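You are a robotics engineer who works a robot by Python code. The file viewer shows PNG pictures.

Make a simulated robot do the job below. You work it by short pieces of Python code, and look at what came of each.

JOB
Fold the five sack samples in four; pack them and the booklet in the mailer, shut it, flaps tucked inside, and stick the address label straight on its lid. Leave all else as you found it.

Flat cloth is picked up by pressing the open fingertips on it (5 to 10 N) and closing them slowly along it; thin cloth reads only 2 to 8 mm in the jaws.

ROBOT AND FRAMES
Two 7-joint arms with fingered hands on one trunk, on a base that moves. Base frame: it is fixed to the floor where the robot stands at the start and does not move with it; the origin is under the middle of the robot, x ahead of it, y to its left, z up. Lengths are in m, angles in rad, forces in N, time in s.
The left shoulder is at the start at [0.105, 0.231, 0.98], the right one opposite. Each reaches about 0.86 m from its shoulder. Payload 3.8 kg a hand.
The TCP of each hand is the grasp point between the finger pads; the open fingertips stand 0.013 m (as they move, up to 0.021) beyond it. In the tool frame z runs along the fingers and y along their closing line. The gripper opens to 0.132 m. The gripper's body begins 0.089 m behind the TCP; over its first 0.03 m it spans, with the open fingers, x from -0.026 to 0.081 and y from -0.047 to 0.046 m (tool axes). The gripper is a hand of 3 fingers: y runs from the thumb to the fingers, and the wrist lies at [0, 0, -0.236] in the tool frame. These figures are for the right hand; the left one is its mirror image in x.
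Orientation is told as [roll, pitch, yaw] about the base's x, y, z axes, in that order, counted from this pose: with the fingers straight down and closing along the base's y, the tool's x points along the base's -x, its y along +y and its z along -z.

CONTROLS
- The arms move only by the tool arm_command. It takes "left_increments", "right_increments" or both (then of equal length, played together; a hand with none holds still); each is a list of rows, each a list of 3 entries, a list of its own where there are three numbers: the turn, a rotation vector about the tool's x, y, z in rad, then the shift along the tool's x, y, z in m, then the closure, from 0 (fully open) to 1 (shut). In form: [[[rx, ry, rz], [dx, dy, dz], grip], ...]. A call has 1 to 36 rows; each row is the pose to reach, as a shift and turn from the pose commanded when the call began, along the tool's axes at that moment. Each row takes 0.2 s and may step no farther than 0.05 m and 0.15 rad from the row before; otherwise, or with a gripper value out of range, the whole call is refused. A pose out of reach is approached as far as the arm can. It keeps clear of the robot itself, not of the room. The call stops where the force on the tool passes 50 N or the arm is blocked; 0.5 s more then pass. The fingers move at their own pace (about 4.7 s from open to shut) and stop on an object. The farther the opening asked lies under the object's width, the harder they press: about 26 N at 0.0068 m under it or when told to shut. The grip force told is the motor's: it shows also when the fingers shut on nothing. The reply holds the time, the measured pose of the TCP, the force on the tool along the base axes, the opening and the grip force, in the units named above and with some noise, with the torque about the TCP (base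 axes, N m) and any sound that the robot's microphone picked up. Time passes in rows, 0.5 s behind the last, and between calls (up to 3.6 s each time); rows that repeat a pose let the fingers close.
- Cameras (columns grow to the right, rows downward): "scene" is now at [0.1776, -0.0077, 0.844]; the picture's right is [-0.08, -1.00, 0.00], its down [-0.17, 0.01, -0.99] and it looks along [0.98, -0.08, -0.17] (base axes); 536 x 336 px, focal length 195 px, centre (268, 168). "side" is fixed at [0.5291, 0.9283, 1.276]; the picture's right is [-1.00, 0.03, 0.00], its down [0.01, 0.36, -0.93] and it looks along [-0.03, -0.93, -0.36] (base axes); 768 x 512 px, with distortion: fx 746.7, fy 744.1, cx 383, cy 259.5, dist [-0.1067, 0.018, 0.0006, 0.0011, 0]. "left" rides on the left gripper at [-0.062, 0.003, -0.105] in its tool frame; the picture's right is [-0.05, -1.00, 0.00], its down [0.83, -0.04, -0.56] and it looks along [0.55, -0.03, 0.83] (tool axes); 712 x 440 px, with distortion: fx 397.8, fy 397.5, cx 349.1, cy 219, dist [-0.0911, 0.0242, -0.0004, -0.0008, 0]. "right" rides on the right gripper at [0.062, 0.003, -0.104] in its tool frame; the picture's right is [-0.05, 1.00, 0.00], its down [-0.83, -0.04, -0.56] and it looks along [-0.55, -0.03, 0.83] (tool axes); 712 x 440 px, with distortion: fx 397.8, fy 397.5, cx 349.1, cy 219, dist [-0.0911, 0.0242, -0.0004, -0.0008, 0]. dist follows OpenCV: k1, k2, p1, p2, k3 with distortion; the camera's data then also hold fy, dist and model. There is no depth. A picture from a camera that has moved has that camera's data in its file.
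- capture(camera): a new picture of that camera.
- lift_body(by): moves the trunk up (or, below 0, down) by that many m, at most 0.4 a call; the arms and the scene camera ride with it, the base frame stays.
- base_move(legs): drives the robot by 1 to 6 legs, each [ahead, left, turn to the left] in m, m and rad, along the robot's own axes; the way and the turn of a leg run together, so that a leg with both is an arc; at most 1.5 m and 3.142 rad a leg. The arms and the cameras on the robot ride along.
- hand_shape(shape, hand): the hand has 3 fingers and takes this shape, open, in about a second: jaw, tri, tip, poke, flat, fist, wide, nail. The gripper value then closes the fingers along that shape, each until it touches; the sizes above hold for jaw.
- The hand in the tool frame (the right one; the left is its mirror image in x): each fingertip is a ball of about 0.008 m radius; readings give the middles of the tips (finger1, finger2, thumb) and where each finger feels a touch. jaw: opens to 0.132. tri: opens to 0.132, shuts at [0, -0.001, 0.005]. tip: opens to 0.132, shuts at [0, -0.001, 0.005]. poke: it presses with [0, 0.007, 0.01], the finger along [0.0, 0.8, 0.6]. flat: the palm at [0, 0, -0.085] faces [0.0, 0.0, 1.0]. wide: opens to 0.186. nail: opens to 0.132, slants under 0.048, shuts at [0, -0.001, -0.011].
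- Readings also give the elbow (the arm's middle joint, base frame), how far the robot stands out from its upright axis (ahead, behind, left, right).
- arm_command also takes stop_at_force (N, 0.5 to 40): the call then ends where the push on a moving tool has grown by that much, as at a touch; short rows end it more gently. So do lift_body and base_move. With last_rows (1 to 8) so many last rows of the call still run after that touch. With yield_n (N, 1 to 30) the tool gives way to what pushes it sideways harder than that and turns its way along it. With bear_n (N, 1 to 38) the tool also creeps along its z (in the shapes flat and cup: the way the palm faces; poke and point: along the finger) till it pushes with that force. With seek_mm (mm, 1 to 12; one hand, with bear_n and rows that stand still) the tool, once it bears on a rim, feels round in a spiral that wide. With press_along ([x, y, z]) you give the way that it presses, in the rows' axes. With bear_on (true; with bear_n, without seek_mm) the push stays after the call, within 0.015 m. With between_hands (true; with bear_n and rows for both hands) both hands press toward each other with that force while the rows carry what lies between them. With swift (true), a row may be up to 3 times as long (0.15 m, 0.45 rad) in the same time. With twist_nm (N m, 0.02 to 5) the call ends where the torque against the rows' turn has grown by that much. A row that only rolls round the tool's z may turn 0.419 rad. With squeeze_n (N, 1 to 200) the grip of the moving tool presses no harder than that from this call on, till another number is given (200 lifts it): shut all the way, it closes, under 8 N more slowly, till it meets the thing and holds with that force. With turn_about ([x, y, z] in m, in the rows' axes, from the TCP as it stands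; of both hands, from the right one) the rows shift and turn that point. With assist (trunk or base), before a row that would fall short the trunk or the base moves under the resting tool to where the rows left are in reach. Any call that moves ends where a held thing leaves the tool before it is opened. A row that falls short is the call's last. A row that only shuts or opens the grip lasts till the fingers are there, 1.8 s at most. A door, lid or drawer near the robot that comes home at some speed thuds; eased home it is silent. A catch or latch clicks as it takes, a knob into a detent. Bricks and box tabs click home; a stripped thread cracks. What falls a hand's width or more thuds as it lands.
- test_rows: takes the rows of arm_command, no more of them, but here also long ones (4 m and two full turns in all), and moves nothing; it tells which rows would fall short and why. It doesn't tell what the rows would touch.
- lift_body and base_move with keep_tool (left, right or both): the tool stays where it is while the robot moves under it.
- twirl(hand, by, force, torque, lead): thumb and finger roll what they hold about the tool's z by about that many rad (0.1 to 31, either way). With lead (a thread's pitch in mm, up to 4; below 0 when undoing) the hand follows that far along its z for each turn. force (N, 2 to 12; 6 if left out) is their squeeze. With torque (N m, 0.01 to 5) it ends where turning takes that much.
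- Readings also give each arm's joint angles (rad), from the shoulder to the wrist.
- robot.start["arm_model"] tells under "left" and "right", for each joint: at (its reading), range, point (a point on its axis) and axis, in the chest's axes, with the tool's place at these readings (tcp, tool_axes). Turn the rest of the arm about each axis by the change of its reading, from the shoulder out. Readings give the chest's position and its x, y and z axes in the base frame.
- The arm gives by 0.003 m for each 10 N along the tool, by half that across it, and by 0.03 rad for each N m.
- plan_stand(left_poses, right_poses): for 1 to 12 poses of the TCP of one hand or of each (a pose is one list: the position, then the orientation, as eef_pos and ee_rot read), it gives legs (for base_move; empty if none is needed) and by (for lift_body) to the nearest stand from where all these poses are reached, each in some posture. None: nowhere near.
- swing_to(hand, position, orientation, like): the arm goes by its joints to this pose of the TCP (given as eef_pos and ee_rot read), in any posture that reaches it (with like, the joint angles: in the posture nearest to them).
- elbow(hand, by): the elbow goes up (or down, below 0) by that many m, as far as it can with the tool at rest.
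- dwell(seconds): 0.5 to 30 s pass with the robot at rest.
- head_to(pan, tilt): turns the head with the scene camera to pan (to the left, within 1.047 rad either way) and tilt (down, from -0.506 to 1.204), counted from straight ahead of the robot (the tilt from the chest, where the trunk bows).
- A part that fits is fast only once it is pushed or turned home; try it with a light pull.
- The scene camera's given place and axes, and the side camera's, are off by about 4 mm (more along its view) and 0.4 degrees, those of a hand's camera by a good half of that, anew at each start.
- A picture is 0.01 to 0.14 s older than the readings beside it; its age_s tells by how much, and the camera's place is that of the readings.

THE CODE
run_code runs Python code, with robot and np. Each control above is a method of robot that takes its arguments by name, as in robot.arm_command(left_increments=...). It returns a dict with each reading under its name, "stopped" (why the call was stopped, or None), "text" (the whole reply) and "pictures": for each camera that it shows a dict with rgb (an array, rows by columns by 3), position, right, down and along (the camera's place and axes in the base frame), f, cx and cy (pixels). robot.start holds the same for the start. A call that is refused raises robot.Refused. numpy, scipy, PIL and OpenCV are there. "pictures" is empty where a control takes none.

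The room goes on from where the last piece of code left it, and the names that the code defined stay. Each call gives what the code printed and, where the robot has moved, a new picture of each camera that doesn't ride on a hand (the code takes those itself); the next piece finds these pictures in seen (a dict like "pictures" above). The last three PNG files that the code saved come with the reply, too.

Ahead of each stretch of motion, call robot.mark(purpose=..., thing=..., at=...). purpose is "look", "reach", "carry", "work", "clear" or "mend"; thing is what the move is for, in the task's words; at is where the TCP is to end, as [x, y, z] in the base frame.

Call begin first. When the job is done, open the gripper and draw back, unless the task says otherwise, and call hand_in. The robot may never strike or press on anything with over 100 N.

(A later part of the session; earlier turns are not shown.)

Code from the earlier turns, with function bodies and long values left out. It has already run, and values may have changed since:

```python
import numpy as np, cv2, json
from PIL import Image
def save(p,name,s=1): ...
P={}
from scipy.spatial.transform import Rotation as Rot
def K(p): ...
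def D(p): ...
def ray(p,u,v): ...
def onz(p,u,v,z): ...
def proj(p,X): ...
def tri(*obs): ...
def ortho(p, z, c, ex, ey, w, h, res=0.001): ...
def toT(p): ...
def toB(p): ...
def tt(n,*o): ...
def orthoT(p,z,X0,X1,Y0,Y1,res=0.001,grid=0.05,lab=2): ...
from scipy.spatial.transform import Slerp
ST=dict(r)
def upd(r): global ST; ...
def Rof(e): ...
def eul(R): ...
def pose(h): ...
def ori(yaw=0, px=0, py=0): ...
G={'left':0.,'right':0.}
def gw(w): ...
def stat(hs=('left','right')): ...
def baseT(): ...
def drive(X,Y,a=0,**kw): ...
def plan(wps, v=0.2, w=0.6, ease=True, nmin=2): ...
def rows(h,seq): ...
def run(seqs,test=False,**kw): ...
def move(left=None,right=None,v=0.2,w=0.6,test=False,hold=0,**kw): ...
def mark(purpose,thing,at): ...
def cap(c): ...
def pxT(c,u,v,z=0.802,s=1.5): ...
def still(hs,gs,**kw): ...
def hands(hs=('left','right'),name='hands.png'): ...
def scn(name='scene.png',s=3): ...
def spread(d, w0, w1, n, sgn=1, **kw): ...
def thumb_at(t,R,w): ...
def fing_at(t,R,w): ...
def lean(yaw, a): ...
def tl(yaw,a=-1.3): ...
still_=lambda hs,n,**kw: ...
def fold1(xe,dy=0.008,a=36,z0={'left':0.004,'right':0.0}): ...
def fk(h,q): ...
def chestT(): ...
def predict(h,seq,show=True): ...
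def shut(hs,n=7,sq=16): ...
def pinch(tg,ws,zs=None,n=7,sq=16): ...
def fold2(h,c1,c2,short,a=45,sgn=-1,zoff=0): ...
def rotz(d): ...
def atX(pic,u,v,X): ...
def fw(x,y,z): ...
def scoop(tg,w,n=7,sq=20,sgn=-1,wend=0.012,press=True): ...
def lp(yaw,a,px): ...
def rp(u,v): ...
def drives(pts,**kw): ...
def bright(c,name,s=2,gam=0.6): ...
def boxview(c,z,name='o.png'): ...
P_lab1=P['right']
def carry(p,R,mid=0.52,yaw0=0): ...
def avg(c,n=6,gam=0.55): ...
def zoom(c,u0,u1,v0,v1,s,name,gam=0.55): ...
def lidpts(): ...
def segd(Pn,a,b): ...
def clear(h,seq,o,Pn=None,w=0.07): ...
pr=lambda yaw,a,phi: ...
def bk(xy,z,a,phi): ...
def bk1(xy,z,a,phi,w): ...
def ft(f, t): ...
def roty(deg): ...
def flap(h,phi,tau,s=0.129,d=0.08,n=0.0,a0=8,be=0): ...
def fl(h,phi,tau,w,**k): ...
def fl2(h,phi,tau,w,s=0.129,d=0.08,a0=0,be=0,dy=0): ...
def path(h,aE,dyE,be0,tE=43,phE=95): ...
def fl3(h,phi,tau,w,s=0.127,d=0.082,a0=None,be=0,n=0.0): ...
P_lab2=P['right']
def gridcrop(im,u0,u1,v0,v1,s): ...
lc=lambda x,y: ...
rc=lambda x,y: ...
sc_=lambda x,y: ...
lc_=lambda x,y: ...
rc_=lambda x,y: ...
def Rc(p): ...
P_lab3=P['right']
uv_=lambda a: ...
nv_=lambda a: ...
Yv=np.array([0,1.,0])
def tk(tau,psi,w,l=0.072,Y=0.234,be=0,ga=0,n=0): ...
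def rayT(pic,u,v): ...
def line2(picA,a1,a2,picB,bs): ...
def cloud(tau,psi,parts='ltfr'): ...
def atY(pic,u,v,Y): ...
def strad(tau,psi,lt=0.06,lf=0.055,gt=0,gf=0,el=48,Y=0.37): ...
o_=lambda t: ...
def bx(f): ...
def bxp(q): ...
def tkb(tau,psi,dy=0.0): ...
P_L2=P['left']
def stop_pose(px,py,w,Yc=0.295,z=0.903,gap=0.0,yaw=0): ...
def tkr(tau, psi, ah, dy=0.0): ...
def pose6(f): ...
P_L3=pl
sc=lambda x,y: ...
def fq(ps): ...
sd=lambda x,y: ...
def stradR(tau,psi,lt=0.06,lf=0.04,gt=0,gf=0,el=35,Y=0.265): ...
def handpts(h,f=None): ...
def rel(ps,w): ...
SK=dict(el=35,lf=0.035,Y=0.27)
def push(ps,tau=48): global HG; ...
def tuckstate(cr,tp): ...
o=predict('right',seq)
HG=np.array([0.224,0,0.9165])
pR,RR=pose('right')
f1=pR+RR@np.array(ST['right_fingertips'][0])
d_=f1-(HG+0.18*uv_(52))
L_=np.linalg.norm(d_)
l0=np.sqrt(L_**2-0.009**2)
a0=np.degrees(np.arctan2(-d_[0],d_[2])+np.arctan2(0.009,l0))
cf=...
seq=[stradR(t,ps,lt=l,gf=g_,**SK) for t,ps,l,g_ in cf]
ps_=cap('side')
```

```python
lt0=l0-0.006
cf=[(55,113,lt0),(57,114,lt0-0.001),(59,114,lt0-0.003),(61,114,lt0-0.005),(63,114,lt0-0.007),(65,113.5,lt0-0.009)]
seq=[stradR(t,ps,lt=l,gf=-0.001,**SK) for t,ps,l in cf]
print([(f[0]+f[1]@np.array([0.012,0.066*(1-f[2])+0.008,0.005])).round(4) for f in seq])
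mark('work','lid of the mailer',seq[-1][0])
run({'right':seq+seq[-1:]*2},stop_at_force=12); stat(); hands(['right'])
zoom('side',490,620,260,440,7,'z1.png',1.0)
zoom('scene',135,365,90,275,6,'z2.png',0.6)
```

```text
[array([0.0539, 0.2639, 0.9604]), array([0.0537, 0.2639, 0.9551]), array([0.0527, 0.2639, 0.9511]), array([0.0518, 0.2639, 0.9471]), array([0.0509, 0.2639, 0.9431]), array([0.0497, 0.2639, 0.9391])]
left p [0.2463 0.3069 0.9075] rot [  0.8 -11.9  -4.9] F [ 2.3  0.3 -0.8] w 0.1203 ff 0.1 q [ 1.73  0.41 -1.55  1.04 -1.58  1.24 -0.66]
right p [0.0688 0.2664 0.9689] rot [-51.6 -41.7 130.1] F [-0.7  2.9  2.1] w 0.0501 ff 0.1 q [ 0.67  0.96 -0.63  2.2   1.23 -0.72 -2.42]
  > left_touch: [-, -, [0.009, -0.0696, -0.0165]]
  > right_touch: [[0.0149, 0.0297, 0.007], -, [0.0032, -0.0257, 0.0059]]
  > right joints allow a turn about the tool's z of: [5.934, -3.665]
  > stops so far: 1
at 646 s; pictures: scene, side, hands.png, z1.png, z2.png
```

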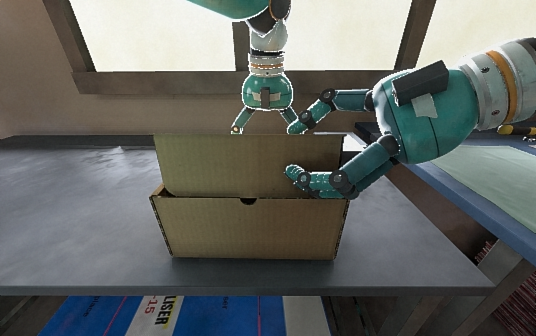

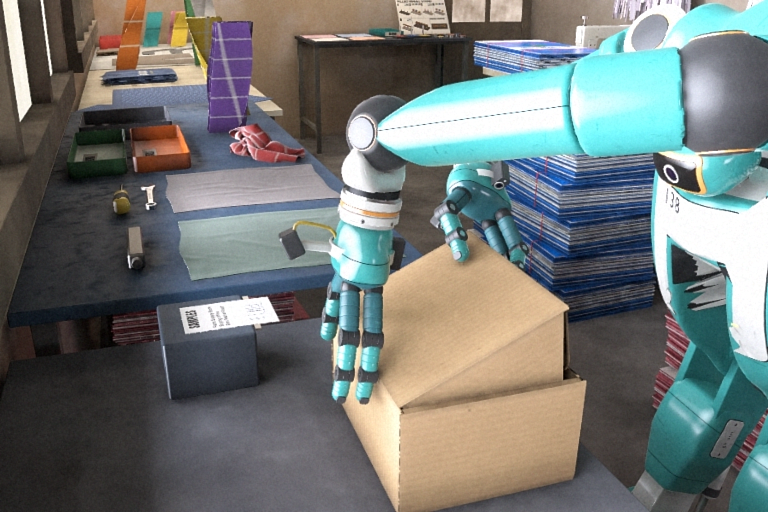

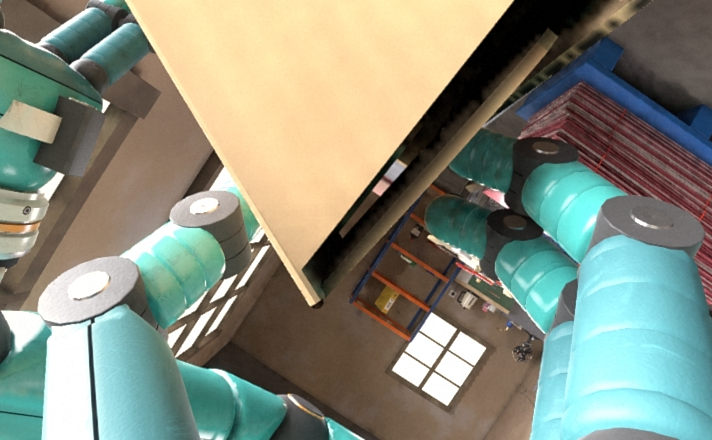

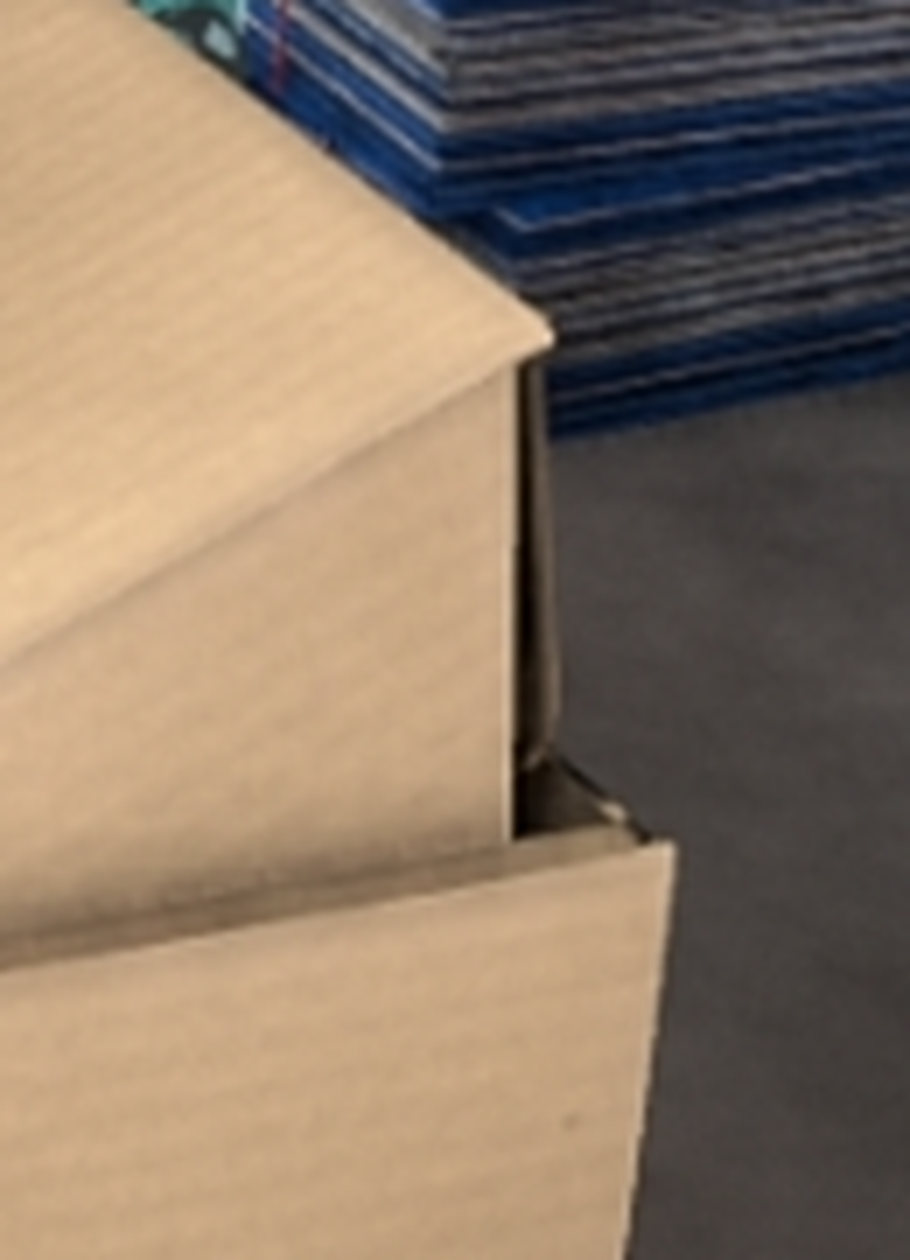

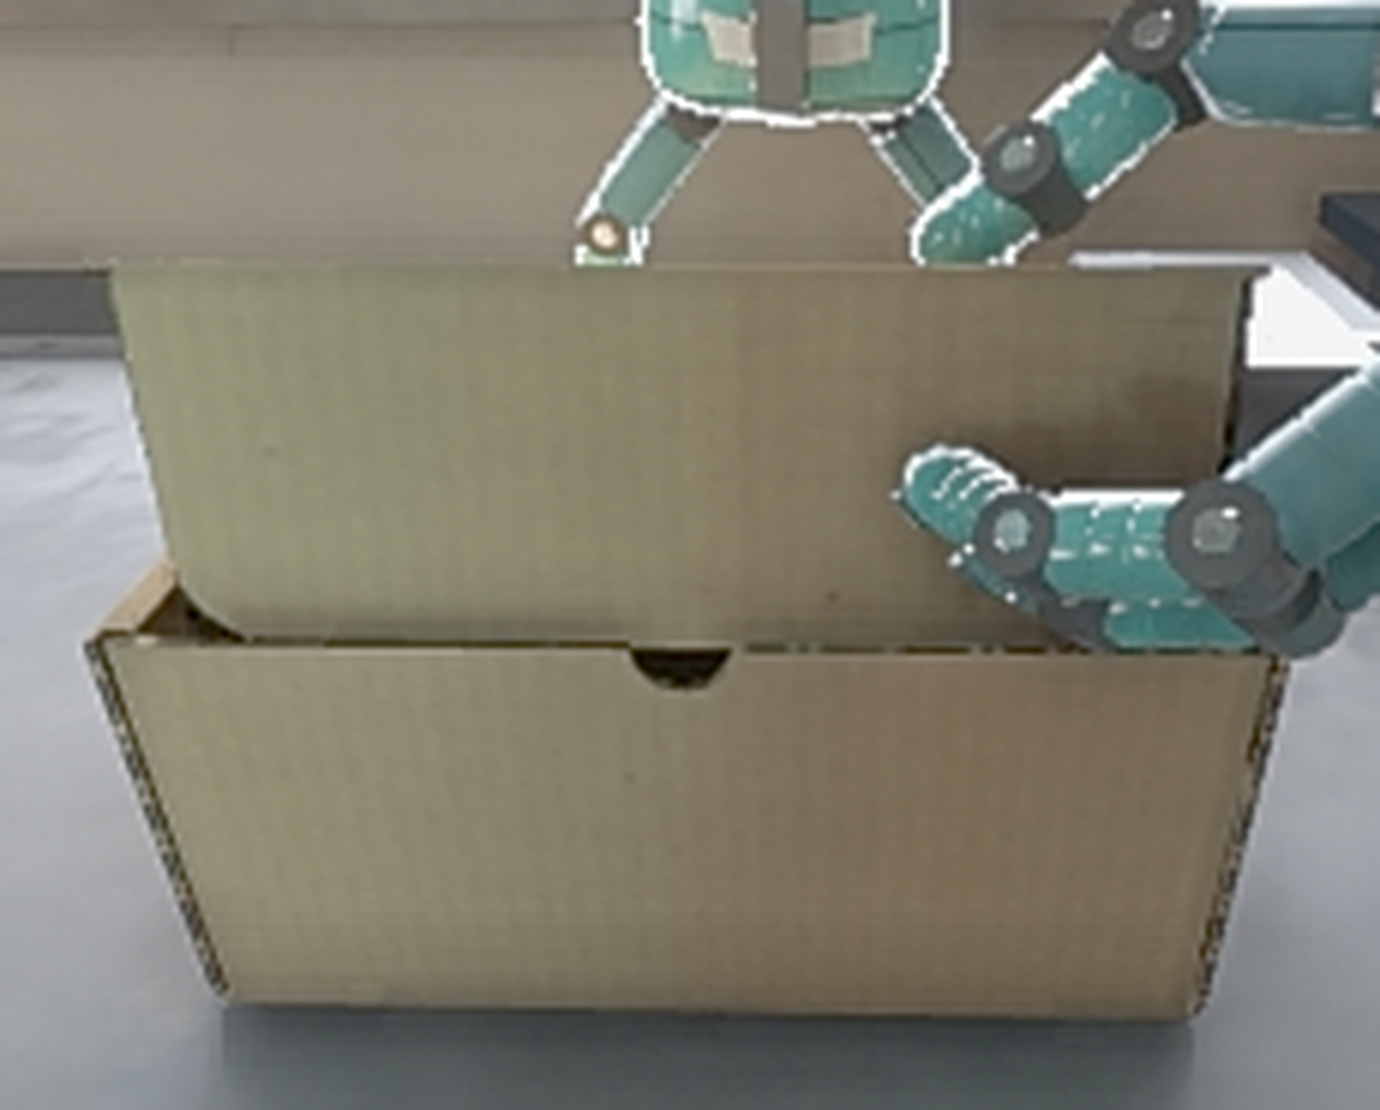

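```python
cf=[(67,112.5,0.052),(69,111,0.049),(71,109,0.046),(73,106.5,0.042),(74.5,103,0.038)]
seq=[stradR(t,ps,lt=l,gf=-0.001,**SK) for t,ps,l in cf]
print([(f[0]+f[1]@np.array([0.012,0.066*(1-f[2])+0.008,0.005])).round(4) for f in seq],[round(0.132*(1-f[2]),4) for f in seq])
run({'right':seq+seq[-1:]*2},stop_at_force=12); stat(); hands(['right'])
zoom('scene',135,365,90,275,6,'z2.png',0.6)
```

```text
[array([0.0481, 0.2639, 0.9349]), array([0.0462, 0.2639, 0.932 ]), array([0.044 , 0.2639, 0.9291]), array([0.0417, 0.2639, 0.9272]), array([0.0391, 0.2639, 0.9271])] [0.0474, 0.046, 0.0449, 0.0433, 0.0421]
left p [0.2464 0.3069 0.9072] rot [  0.9 -11.9  -4.9] F [ 1.6  0.1 -1.1] w 0.1194 ff 0.0 q [ 1.73  0.41 -1.55  1.04 -1.58  1.24 -0.66]
right p [0.0599 0.2669 0.952 ] rot [-43.4 -46.3 124.2] F [1.7 2.4 2.3] w 0.0399 ff 0.1 q [ 0.67  0.96 -0.65  2.17  1.32 -0.76 -2.39]
  > left_touch: [-, -, [0.0104, -0.0704, -0.017]]
  > right_touch: [-, -, [0.0039, -0.0221, 0.0054]]
  > right joints allow a turn about the tool's z of: [5.934, -0.698]
  > stops so far: 1
at 648 s; pictures: scene, side, hands.png, z2.png
```

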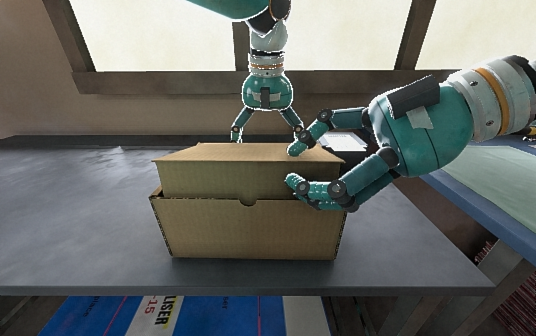

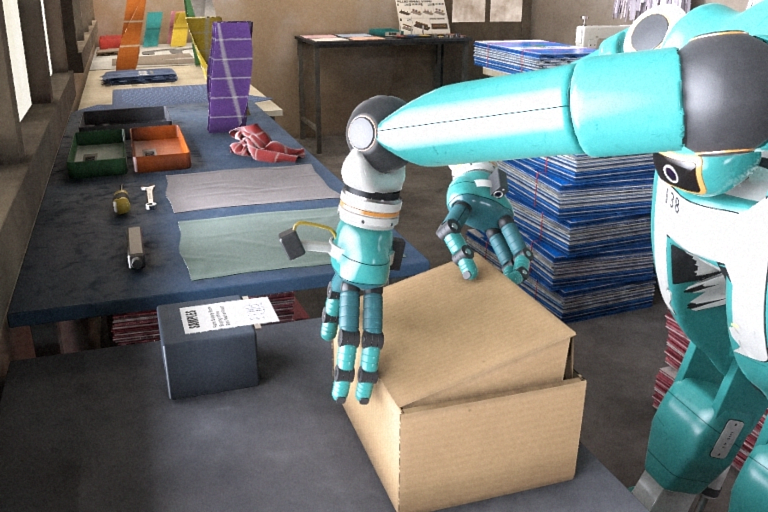

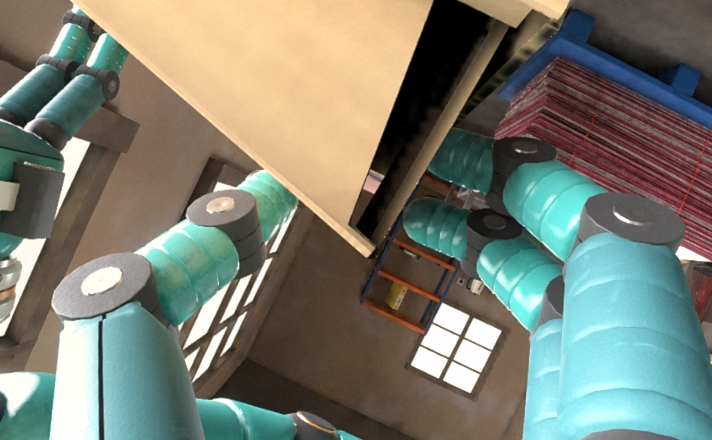

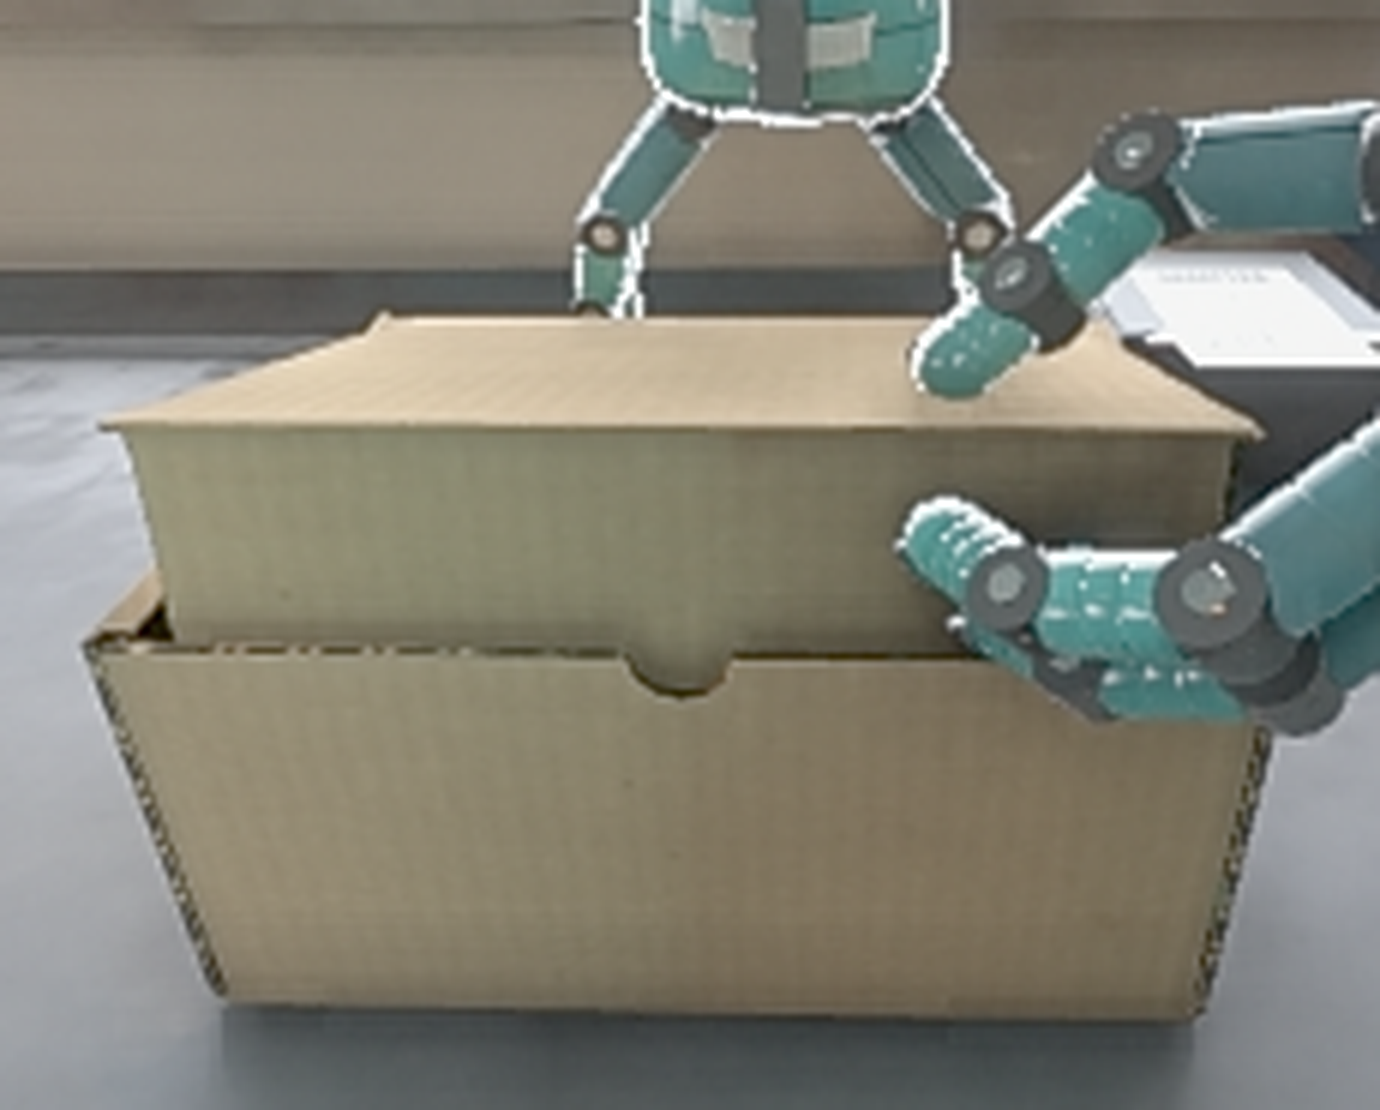

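```python
def thumbpose(tau,b,w,s=0.145,el=35,Y=0.27):
    b=np.radians(b); e=np.radians(el); y=-np.array([np.cos(b),0,np.sin(b)]); d=np.array([np.sin(b),0,-np.cos(b)]); z=Yv*np.cos(e)+d*np.sin(e)
    R=np.c_[np.cross(y,z),y,z]; return (thumb_at(HG+s*uv_(tau)+0.0088*nv_(tau)+Y*Yv,R,w),R,gw(w))
pR,RR=pose('right'); b0=np.degrees(np.arctan2(-RR[2,1],-RR[0,1])); print(b0)
seq=[thumbpose(t,np.interp(t,[74.5,88],[b0,10]),np.interp(t,[74.5,82],[0.042,0.047])) for t in (76,78,80,82,84,86,88,89,90,90.7,91.4,92,92.6)]
print([(f[0]+f[1]@np.array([0.012,0.066*(1-f[2])+0.008,0.005])).round(3)[[0,2]] for f in seq])
o=predict('right',seq,False); print(np.array([clear('right',[f],[oo],cloud(90,90,'r'))[0] for f,oo in zip(seq,o)]).min(0).round(3))
mark('work','lid of the mailer',seq[-4][0])
run({'right':seq},stop_at_force=10); stat(); hands(['right'])
zoom('side',300,620,260,512,4,'z1.png',1.1)
```

```text
28.359756898459707
[array([0.036, 0.924]), array([0.032, 0.921]), array([0.028, 0.918]), array([0.024, 0.916]), array([0.022, 0.913]), array([0.02 , 0.911]), array([0.018, 0.909]), array([0.018, 0.906]), array([0.018, 0.904]), array([0.018, 0.902]), array([0.018, 0.9  ]), array([0.018, 0.899]), array([0.018, 0.897])]
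[ 0.141  0.043  0.032  0.028 -0.001  0.   ]
left p [0.2458 0.3067 0.9072] rot [  0.9 -11.9  -5. ] F [ 1.3  0.2 -0.9] w 0.1194 ff 0.0 q [ 1.73  0.41 -1.55  1.04 -1.58  1.24 -0.66]
right p [0.0464 0.2664 0.9182] rot [-17.7 -54.  104.4] F [-0.   0.9  9.2] w 0.0435 ff 0.0 q [ 0.7   0.92 -0.69  2.05  1.54 -0.86 -2.37]
  > right_touch: [-, -, [0.0045, -0.0314, 0.013]]
  > right joints allow a turn about the tool's z of: [5.411, -0.524]
  > stops so far: 1
at 651 s; pictures: scene, side, hands.png, z1.png
```

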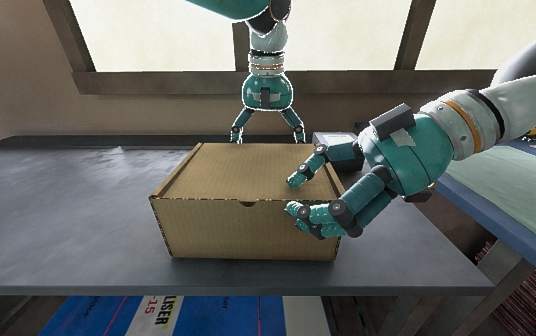

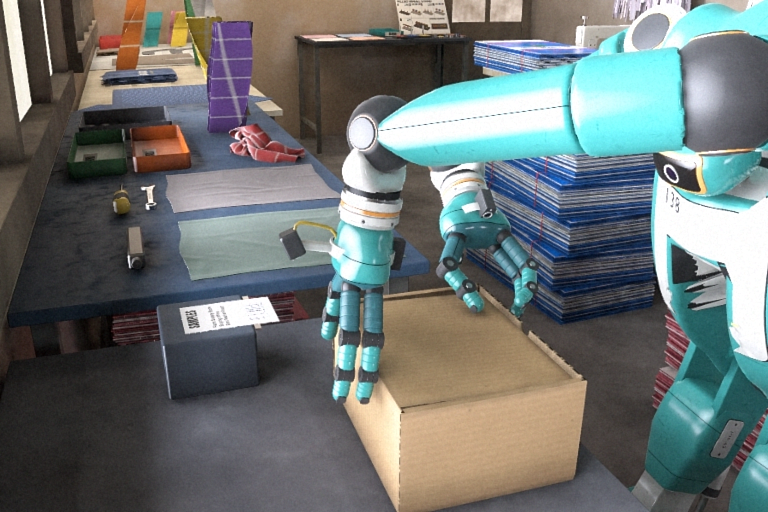

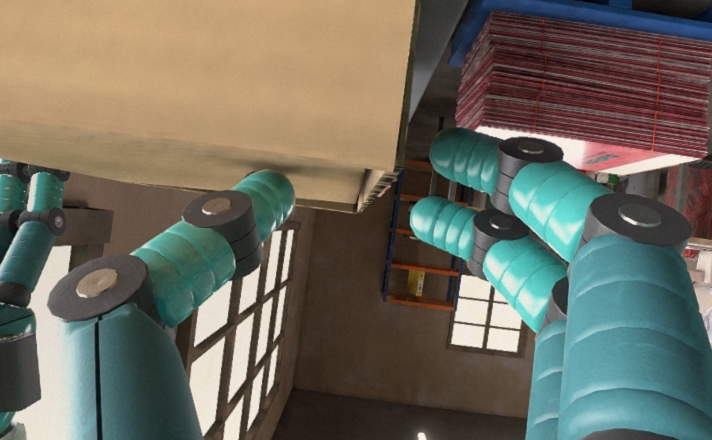

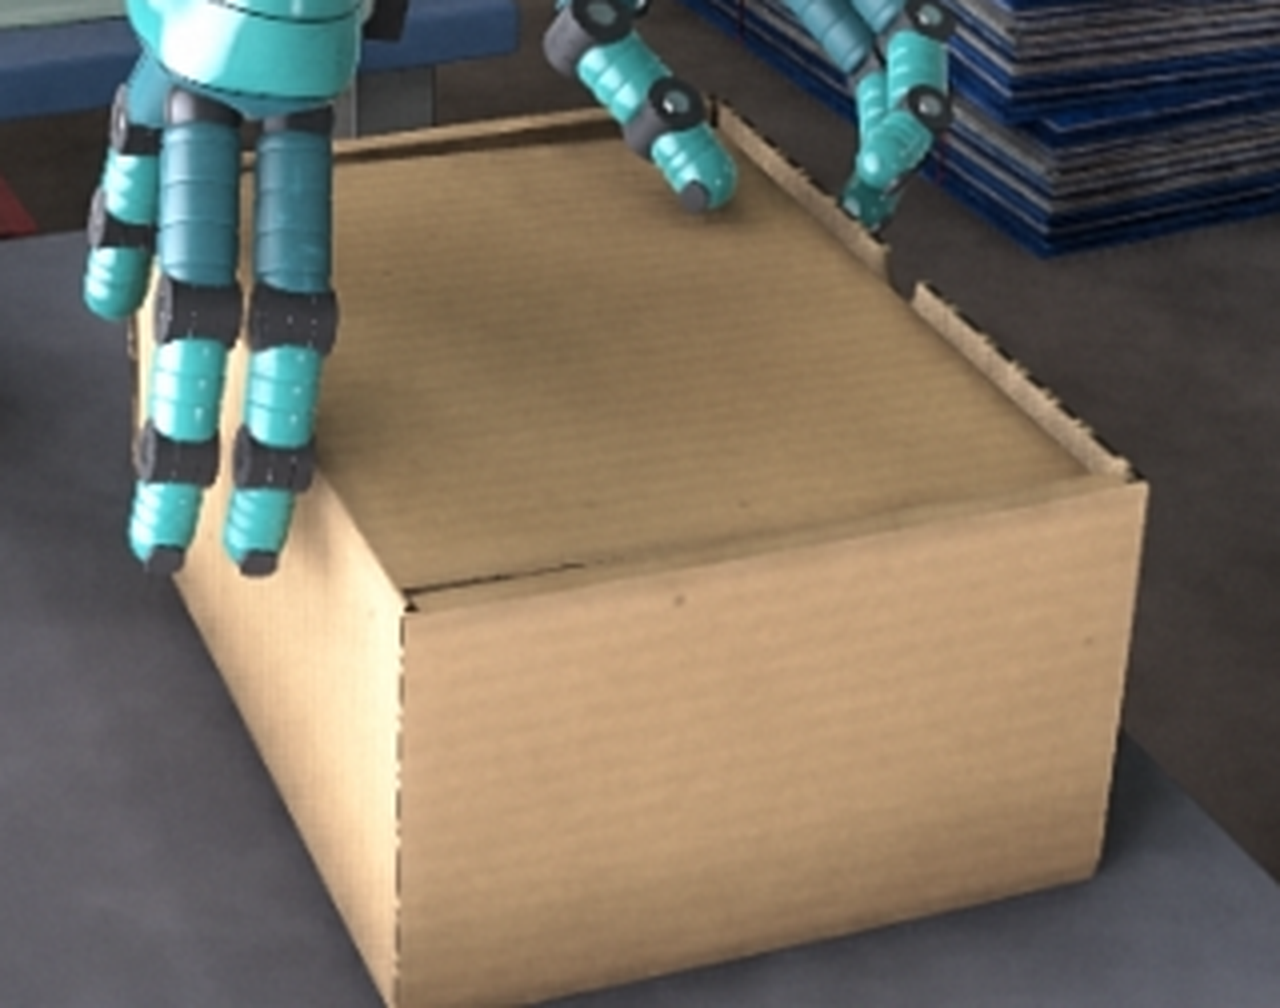

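```python
zoom('side',145,315,275,410,8,'z1.png',1.3)
Image.fromarray(P_L2['rgb'][80:250,580:712]).resize((132*6,170*6),Image.LANCZOS).save('z2.png')
ims=[np.array(Image.fromarray(p_['rgb'][0:220,100:460]).resize((720,440),Image.LANCZOS)) for p_ in (P_lab1,P_lab2,P_lab3)]
Image.fromarray(np.vstack(ims)).save('z3.png')
```

```text
at 651 s; pictures: z1.png, z2.png, z3.png
```

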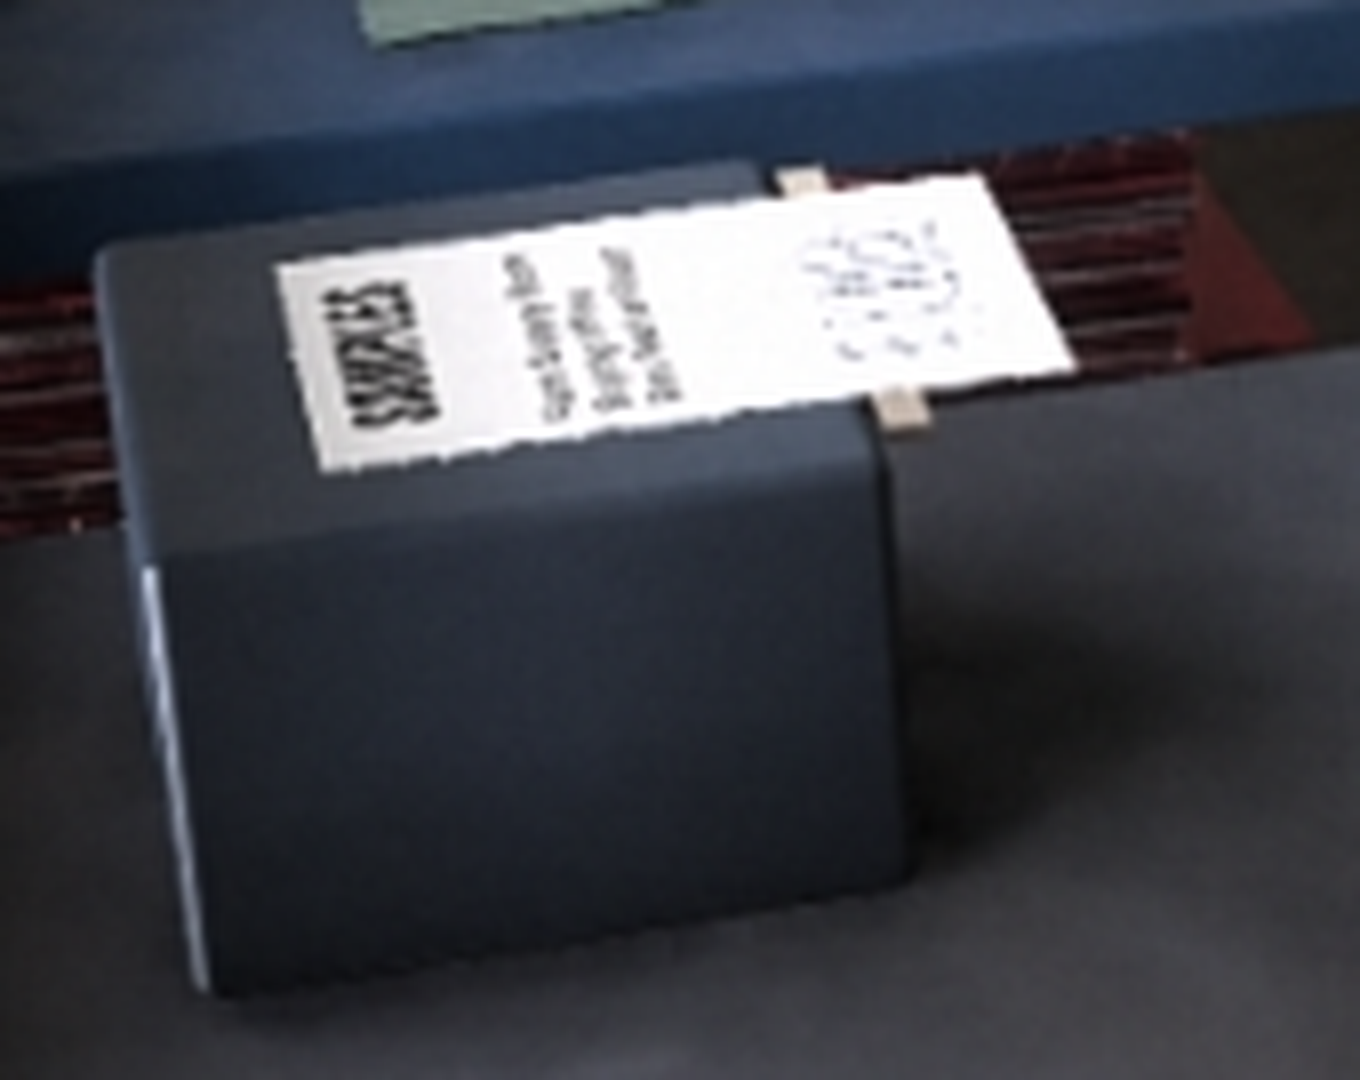

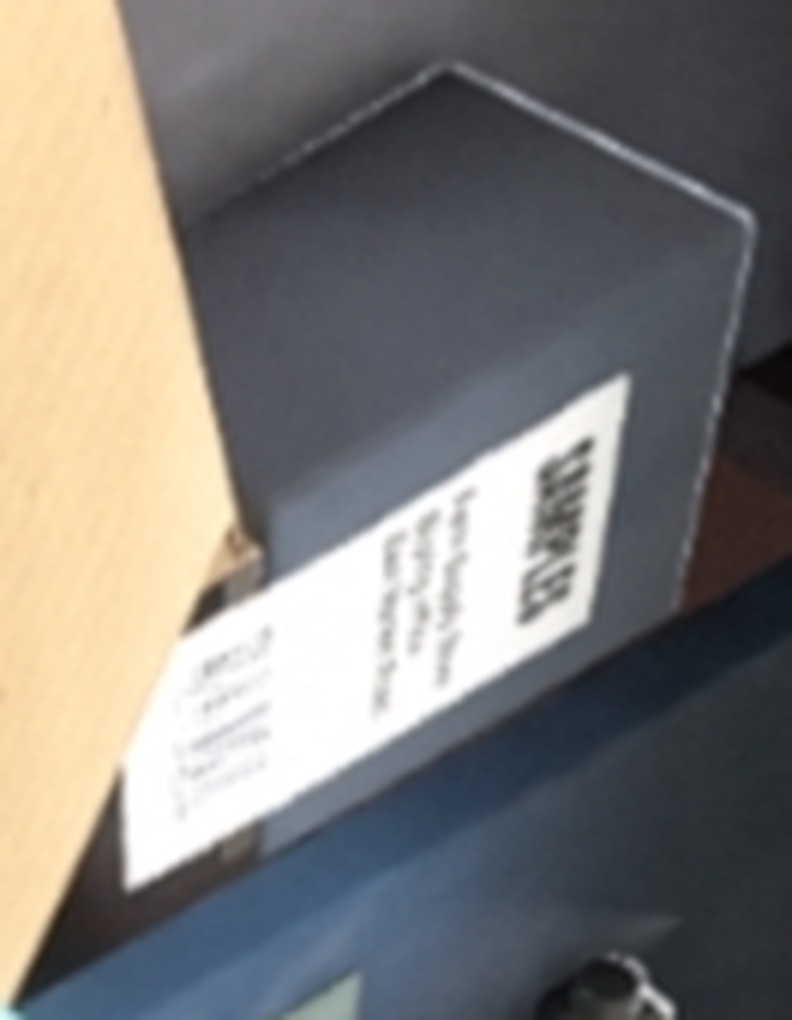

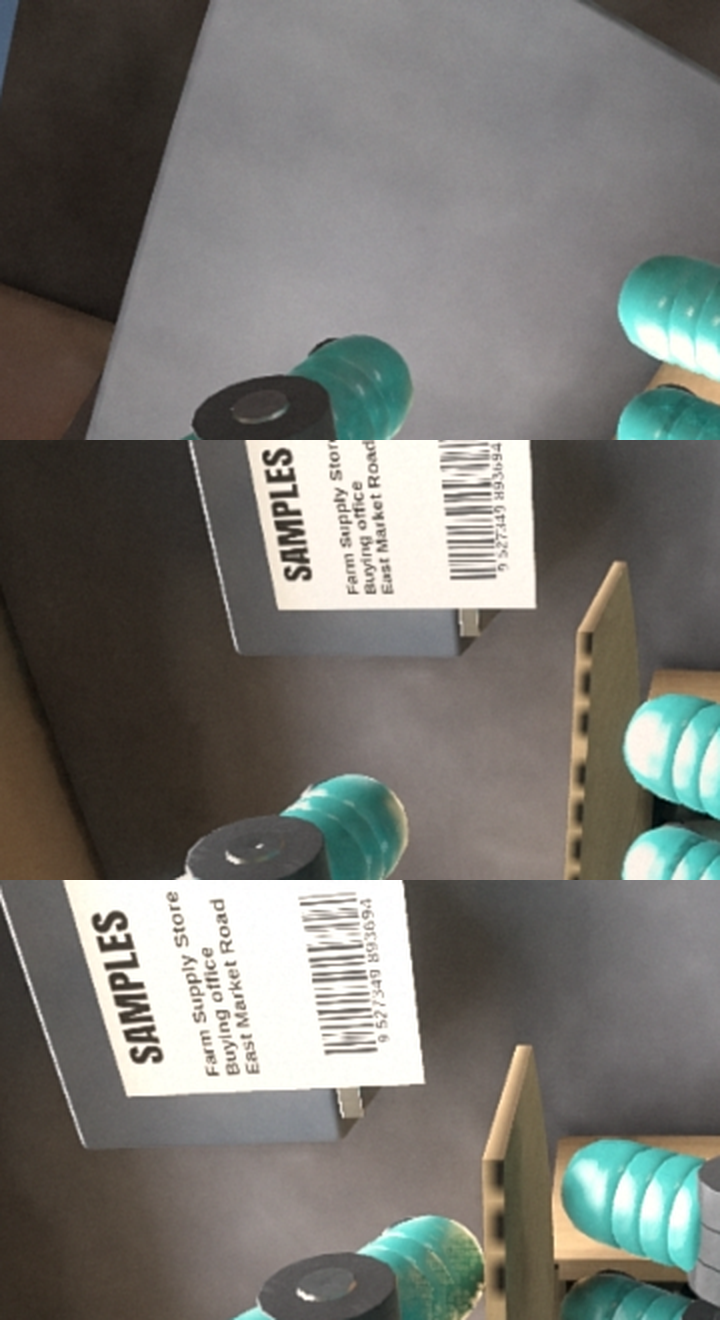

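```python
ps_=P['side']
s8=lambda x,y:(ps_,145+x/8-0.44,275+y/8-0.44)
l2_=lambda x,y:(P_lab2,100+x/2-0.25-8,(y-440)/2-0.25-2); l3_=lambda x,y:(P_lab3,100+x/2-0.25-8,(y-880)/2-0.25-2)
L6=lambda x,y:(P_L2,580+x/6-0.42,80+y/6-0.42)
NL=tt('near left',s8(1078,370),l3_(425,1084),l2_(536,608))
FL_=tt('far left',s8(322,473),l3_(128,1097),l2_(278,610),L6(630,372))
NR=tt('near right',s8(978,172),L6(128,893))
FR_=tt('far right',s8(273,265),L6(588,622))
tt('bar left near',s8(932,425),l3_(363,1117)); tt('bar left far',s8(884,432),l3_(342,1118))
tt('block far left',s8(150,568),l3_(82,1146),l2_(237,654))
tt('near left (right cam only)',l3_(425,1084),l2_(536,608))
for z in (0.885,0.89):
    print(z,[pxT(ps_,*s8(*q)[1:],z,1).round(4) for q in ((1078,370),(978,172),(322,473),(273,265),(932,425),(822,166))])
print(pxT(P_L3,676,79,0.888,1),pxT(P_L3,660,27,0.886,1),pxT(P_L3,660,8,0.886,1))
```

```text
near left [0.2818 0.1497 0.8771] [0.0005, 0.0008, 0.0004]
far left [0.396  0.15   0.8807] [0.0027, 0.0016, 0.0002, 0.0038]
near right [0.2838 0.0701 0.8803] [0.0031, 0.0031]
far right [0.3979 0.0736 0.8818] [0.0033, 0.0033]
bar left near [0.3062 0.1614 0.877 ] [0.0006, 0.0006]
bar left far [0.3138 0.1616 0.8772] [0.0003, 0.0003]
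block far left [0.4231 0.1705 0.8768] [0.0009, 0.0006, 0.0009]
near left (right cam only) [0.2797 0.1475 0.8847] [0.0006, 0.0006]
0.885 [array([0.285 , 0.1655, 0.885 ]), array([0.286 , 0.0882, 0.885 ]), array([0.3966, 0.1651, 0.885 ]), array([0.3979, 0.0889, 0.885 ]), array([0.3091, 0.1771, 0.885 ]), array([0.3096, 0.0778, 0.885 ])]
0.89 [array([0.2867, 0.1758, 0.89  ]), array([0.2877, 0.0994, 0.89  ]), array([0.3969, 0.1753, 0.89  ]), array([0.3983, 0.1002, 0.89  ]), array([0.3105, 0.1872, 0.89  ]), array([0.3111, 0.0892, 0.89  ])]
[0.2793 0.1514 0.888 ] [0.3022 0.1633 0.886 ] [0.3102 0.1651 0.886 ]
at 651 s; pictures: none, as the robot has not moved
```

```python
pc_=cap('scene'); ps_=cap('side')
print('blue table edge',line2(ps_,(10,315),(428,262),pc_,[(357,124),(450,183),(530,233)]))
def labR(yaw,top,th=0):
    z=np.array([np.cos(np.radians(yaw)),np.sin(np.radians(yaw)),0]); y=np.array([0,0,1. if top=='f' else -1.])
    return roty(th)@np.c_[np.cross(y,z),y,z]
pR,RR=pose('right'); BOXP=cloud(90,90)
for yaw,top in ((0,'t'),(12,'t'),(15,'f'),(30,'f')):
    R1=labR(yaw,top); gp=np.array([0.290,0.11,0.879]); Rm=Slerp([0,1],Rot.from_matrix([RR,R1]))
    wp=[(pR+[0,-0.01,0.04],RR,gw(0.044)),(np.array([0.09,0.16,0.99]),Rm(0.45).as_matrix(),gw(0.04)),(np.array([0.17,0.11,0.93]),Rm(0.9).as_matrix(),gw(0.035)),(gp-R1[:,2]*0.05,R1,gw(0.03)),(gp,R1,gw(0.03))]
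    s=plan({'right':wp},0.15,0.6)['right']
    R2=labR(yaw,top,22); car=[(gp+t*np.array([-0.03,0,0.1]),R1,1) for t in np.linspace(0,1,5)]+[(np.array([0.26,0.11,0.979])*(1-t)+t*np.array([0.09,0.32,0.958]),labR(yaw,top,22*t),1) for t in np.linspace(0,1,12)]
    o=predict('right',s+car,False); print('--',yaw,top,len(s),round(np.degrees(Rot.from_matrix(RR.T@R1).magnitude())),'maxerr',round(max(x[3] for x in o),4))
    for i in (len(s)//3,2*len(s)//3,len(s)-1,len(s)+4,len(s)+10,-1): print(o[i][0].round(2),o[i][1].round(3),o[i][2].round(3))
    print(clear('right',s[2:],o[2:len(s)],BOXP).min(0).round(3),clear('right',car[-1:],o[-1:],BOXP).round(3))
```

```text
blue table edge [[ 0.6223 -0.0524  0.8436]
 [ 0.2292 -0.1163  0.8175]
 [ 0.092  -0.1467  0.805 ]]
-- 0 t 20 94 maxerr 0.0001
[ 0.62  1.19 -0.53  2.41  0.9  -0.88 -1.92] [-0.197 -0.22   1.075] [-0.058  0.039  1.124]
[ 0.33  0.81 -0.63  2.23 -0.42 -0.94 -1.85] [-0.251 -0.157  0.947] [-0.072  0.08   0.984]
[ 0.51  0.47 -0.6   1.52 -1.01 -0.66 -1.54] [-0.191 -0.059  0.909] [0.054 0.11  0.879]
[ 0.53  0.61 -0.59  1.9  -0.64 -0.87 -1.88] [-0.186 -0.098  0.932] [0.024 0.11  0.979]
[ 0.55  0.43 -0.74  2.11 -0.57 -1.26 -2.1 ] [-0.184 -0.041  0.905] [-0.05   0.205  1.01 ]
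[ 0.58  0.08 -0.95  2.12 -0.67 -1.66 -2.24] [-0.189  0.075  0.886] [-0.129  0.32   1.046]
[0.046 0.048 0.057 0.077 0.026 0.   ] [[0.165 0.077 0.056 0.074 0.009 0.   ]]
-- 12 t 19 89 maxerr 0.0001
[ 0.56  1.21 -0.49  2.38  0.96 -0.77 -2.06] [-0.212 -0.226  1.074] [-0.053  0.024  1.115]
[ 0.23  0.8  -0.45  2.2  -0.17 -0.63 -2.09] [-0.281 -0.162  0.942] [-0.064  0.04   0.983]
[ 0.4   0.33 -0.26  1.51 -0.68 -0.16 -2.09] [-0.226 -0.03   0.883] [0.059 0.061 0.879]
[ 0.44  0.62 -0.42  1.89 -0.4  -0.53 -2.11] [-0.212 -0.107  0.924] [0.029 0.061 0.979]
[ 0.45  0.49 -0.61  2.15 -0.36 -0.98 -2.23] [-0.212 -0.068  0.903] [-0.045  0.156  1.009]
[ 0.48  0.16 -0.85  2.23 -0.49 -1.43 -2.33] [-0.214  0.041  0.876] [-0.124  0.271  1.044]
[0.095 0.075 0.079 0.078 0.026 0.   ] [[0.167 0.075 0.054 0.062 0.008 0.   ]]
-- 15 f 25 137 maxerr 0.0001
[ 0.28  0.97 -0.29  2.07  2.02 -0.58 -2.26] [-0.265 -0.2    0.99 ] [-0.016 -0.038  1.021]
[ 0.11  0.77 -0.32  2.04  2.18 -0.03 -1.95] [-0.316 -0.16   0.935] [-0.056 -0.012  0.938]
[ 0.42  0.43 -0.34  1.5   2.28  0.15 -1.79] [-0.218 -0.056  0.896] [0.062 0.049 0.879]
[ 0.51  0.77 -0.55  1.88  2.65  0.52 -1.84] [-0.198 -0.142  0.959] [0.032 0.049 0.979]
[ 0.56  0.68 -0.75  2.16  2.8   0.98 -2.01] [-0.182 -0.112  0.944] [-0.042  0.144  1.009]
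[ 0.62  0.33 -0.95  2.26  2.77  1.47 -2.13] [-0.167 -0.002  0.904] [-0.122  0.259  1.044]
[0.107 0.081 0.081 0.032 0.03  0.   ] [[0.157 0.073 0.053 0.08  0.009 0.   ]]
-- 30 f 25 128 maxerr 0.0309
[ 0.35  1.   -0.31  2.01  2.08 -0.69 -2.25] [-0.247 -0.203  1.002] [ 0.005 -0.044  1.034]
[ 0.17  0.82 -0.29  1.93  2.29 -0.29 -1.92] [-0.295 -0.172  0.95 ] [-0.024 -0.045  0.946]
[ 0.47  0.54 -0.34  1.38  2.39 -0.21 -1.79] [-0.201 -0.086  0.917] [ 0.085 -0.008  0.879]
[ 0.55  0.92 -0.59  1.77  2.53  0.15 -1.56] [-0.193 -0.174  0.996] [ 0.055 -0.008  0.979]
[ 0.72  0.98 -0.93  2.12  2.81  0.64 -1.66] [-0.161 -0.175  1.026] [-0.019  0.087  1.005]
[ 1.14  0.78 -1.42  2.32  2.86  1.23 -1.44] [-0.063 -0.093  1.065] [-0.1    0.202  1.035]
[0.163 0.092 0.081 0.063 0.03  0.   ] [[0.145 0.062 0.043 0.077 0.006 0.031]]
at 651 s; pictures: none, as the robot has not moved
```

```python
R1=labR(0,'t'); gp=np.array([0.290,0.11,0.880]); Rm=Slerp([0,1],Rot.from_matrix([RR,R1])); pL,RL=pose('left')
wr=[(pR+[0,-0.006,0.035],RR,gw(0.044)),(np.array([0.09,0.155,0.985]),Rm(0.45).as_matrix(),gw(0.04)),(np.array([0.17,0.11,0.925]),Rm(0.9).as_matrix(),gw(0.03)),(gp-R1[:,2]*0.045,R1,gw(0.026))]
RLh=ori(0,3,0)
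wl=[(pL+[0.005,0,0.025],RL,G['left']),(np.array([0.235,0.32,0.99]),Slerp([0,1],Rot.from_matrix([RL,RLh]))(0.5).as_matrix(),gw(0.085)),(np.array([0.205,0.325,1.025]),RLh,gw(0.05)),(np.array([0.195,0.325,1.03]),RLh,gw(0.036))]
s=plan({'left':wl,'right':wr},[0.08,0.16,0.16,0.12],0.6)
o=predict('left',s['left'],False); print(o[-1],len(s['left']))
r=run(s,test=True)
```

```text
(array([ 1.8868,  0.5638, -1.4393,  1.1731, -1.3637,  1.5191, -0.5813]), array([-0.0052,  0.5578,  1.2655]), array([0.1826, 0.325 , 1.2661]), np.float64(6.5628087895347095e-06)) 20
every row is in reach
left fingertips at the last pose, as now bent (base frame): [[0.489, 0.316, 1.024], [0.466, 0.309, 1.024], [0.517, 0.181, 1.026]]
right fingertips at the last pose, as now bent (base frame): [[0.615, 0.045, 0.845], [0.606, 0.068, 0.85], [0.61, 0.057, 0.904]]
at 651 s; pictures: scene, side
```

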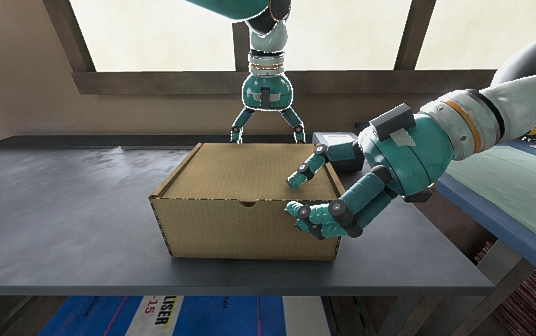

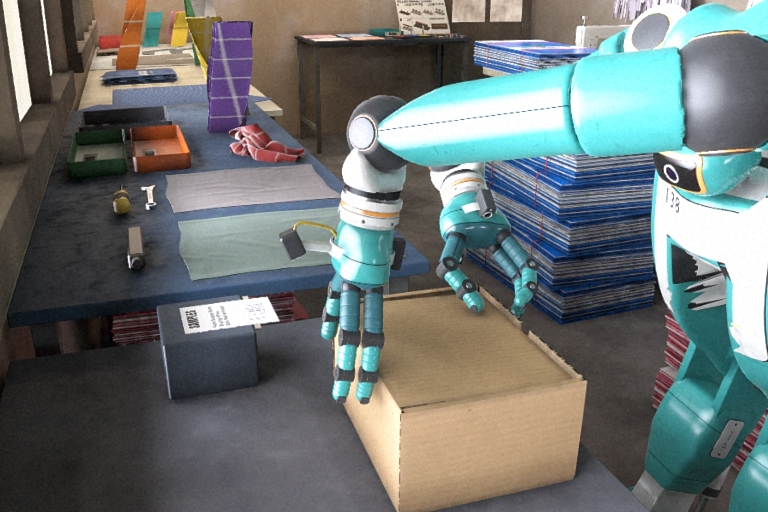

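```python
mark('reach','address label',gp)
run(s); stat(); hands()
zoom('side',145,620,260,512,3,'z1.png',1.1)
```

```text
left p [0.1955 0.3253 1.0305] rot [ 0.1 -3.1 -0.2] F [ 1.1  0.1 -0.9] w 0.0369 ff 0.1 q [ 1.9   0.56 -1.46  1.18 -1.35  1.51 -0.59]
right p [0.2448 0.1104 0.8754] rot [-89.6   0.4  90.2] F [ 0.9  1.6 -0.2] w 0.0243 ff 0.0 q [ 0.39  0.49 -0.6   1.68 -1.   -0.7  -1.62]
  > left joints allow a turn about the tool's z of: [2.443, -3.665]
  > right joints allow a turn about the tool's z of: [2.967, -2.618]
  > stops so far: 1
at 656 s; pictures: scene, side, hands.png, z1.png
```

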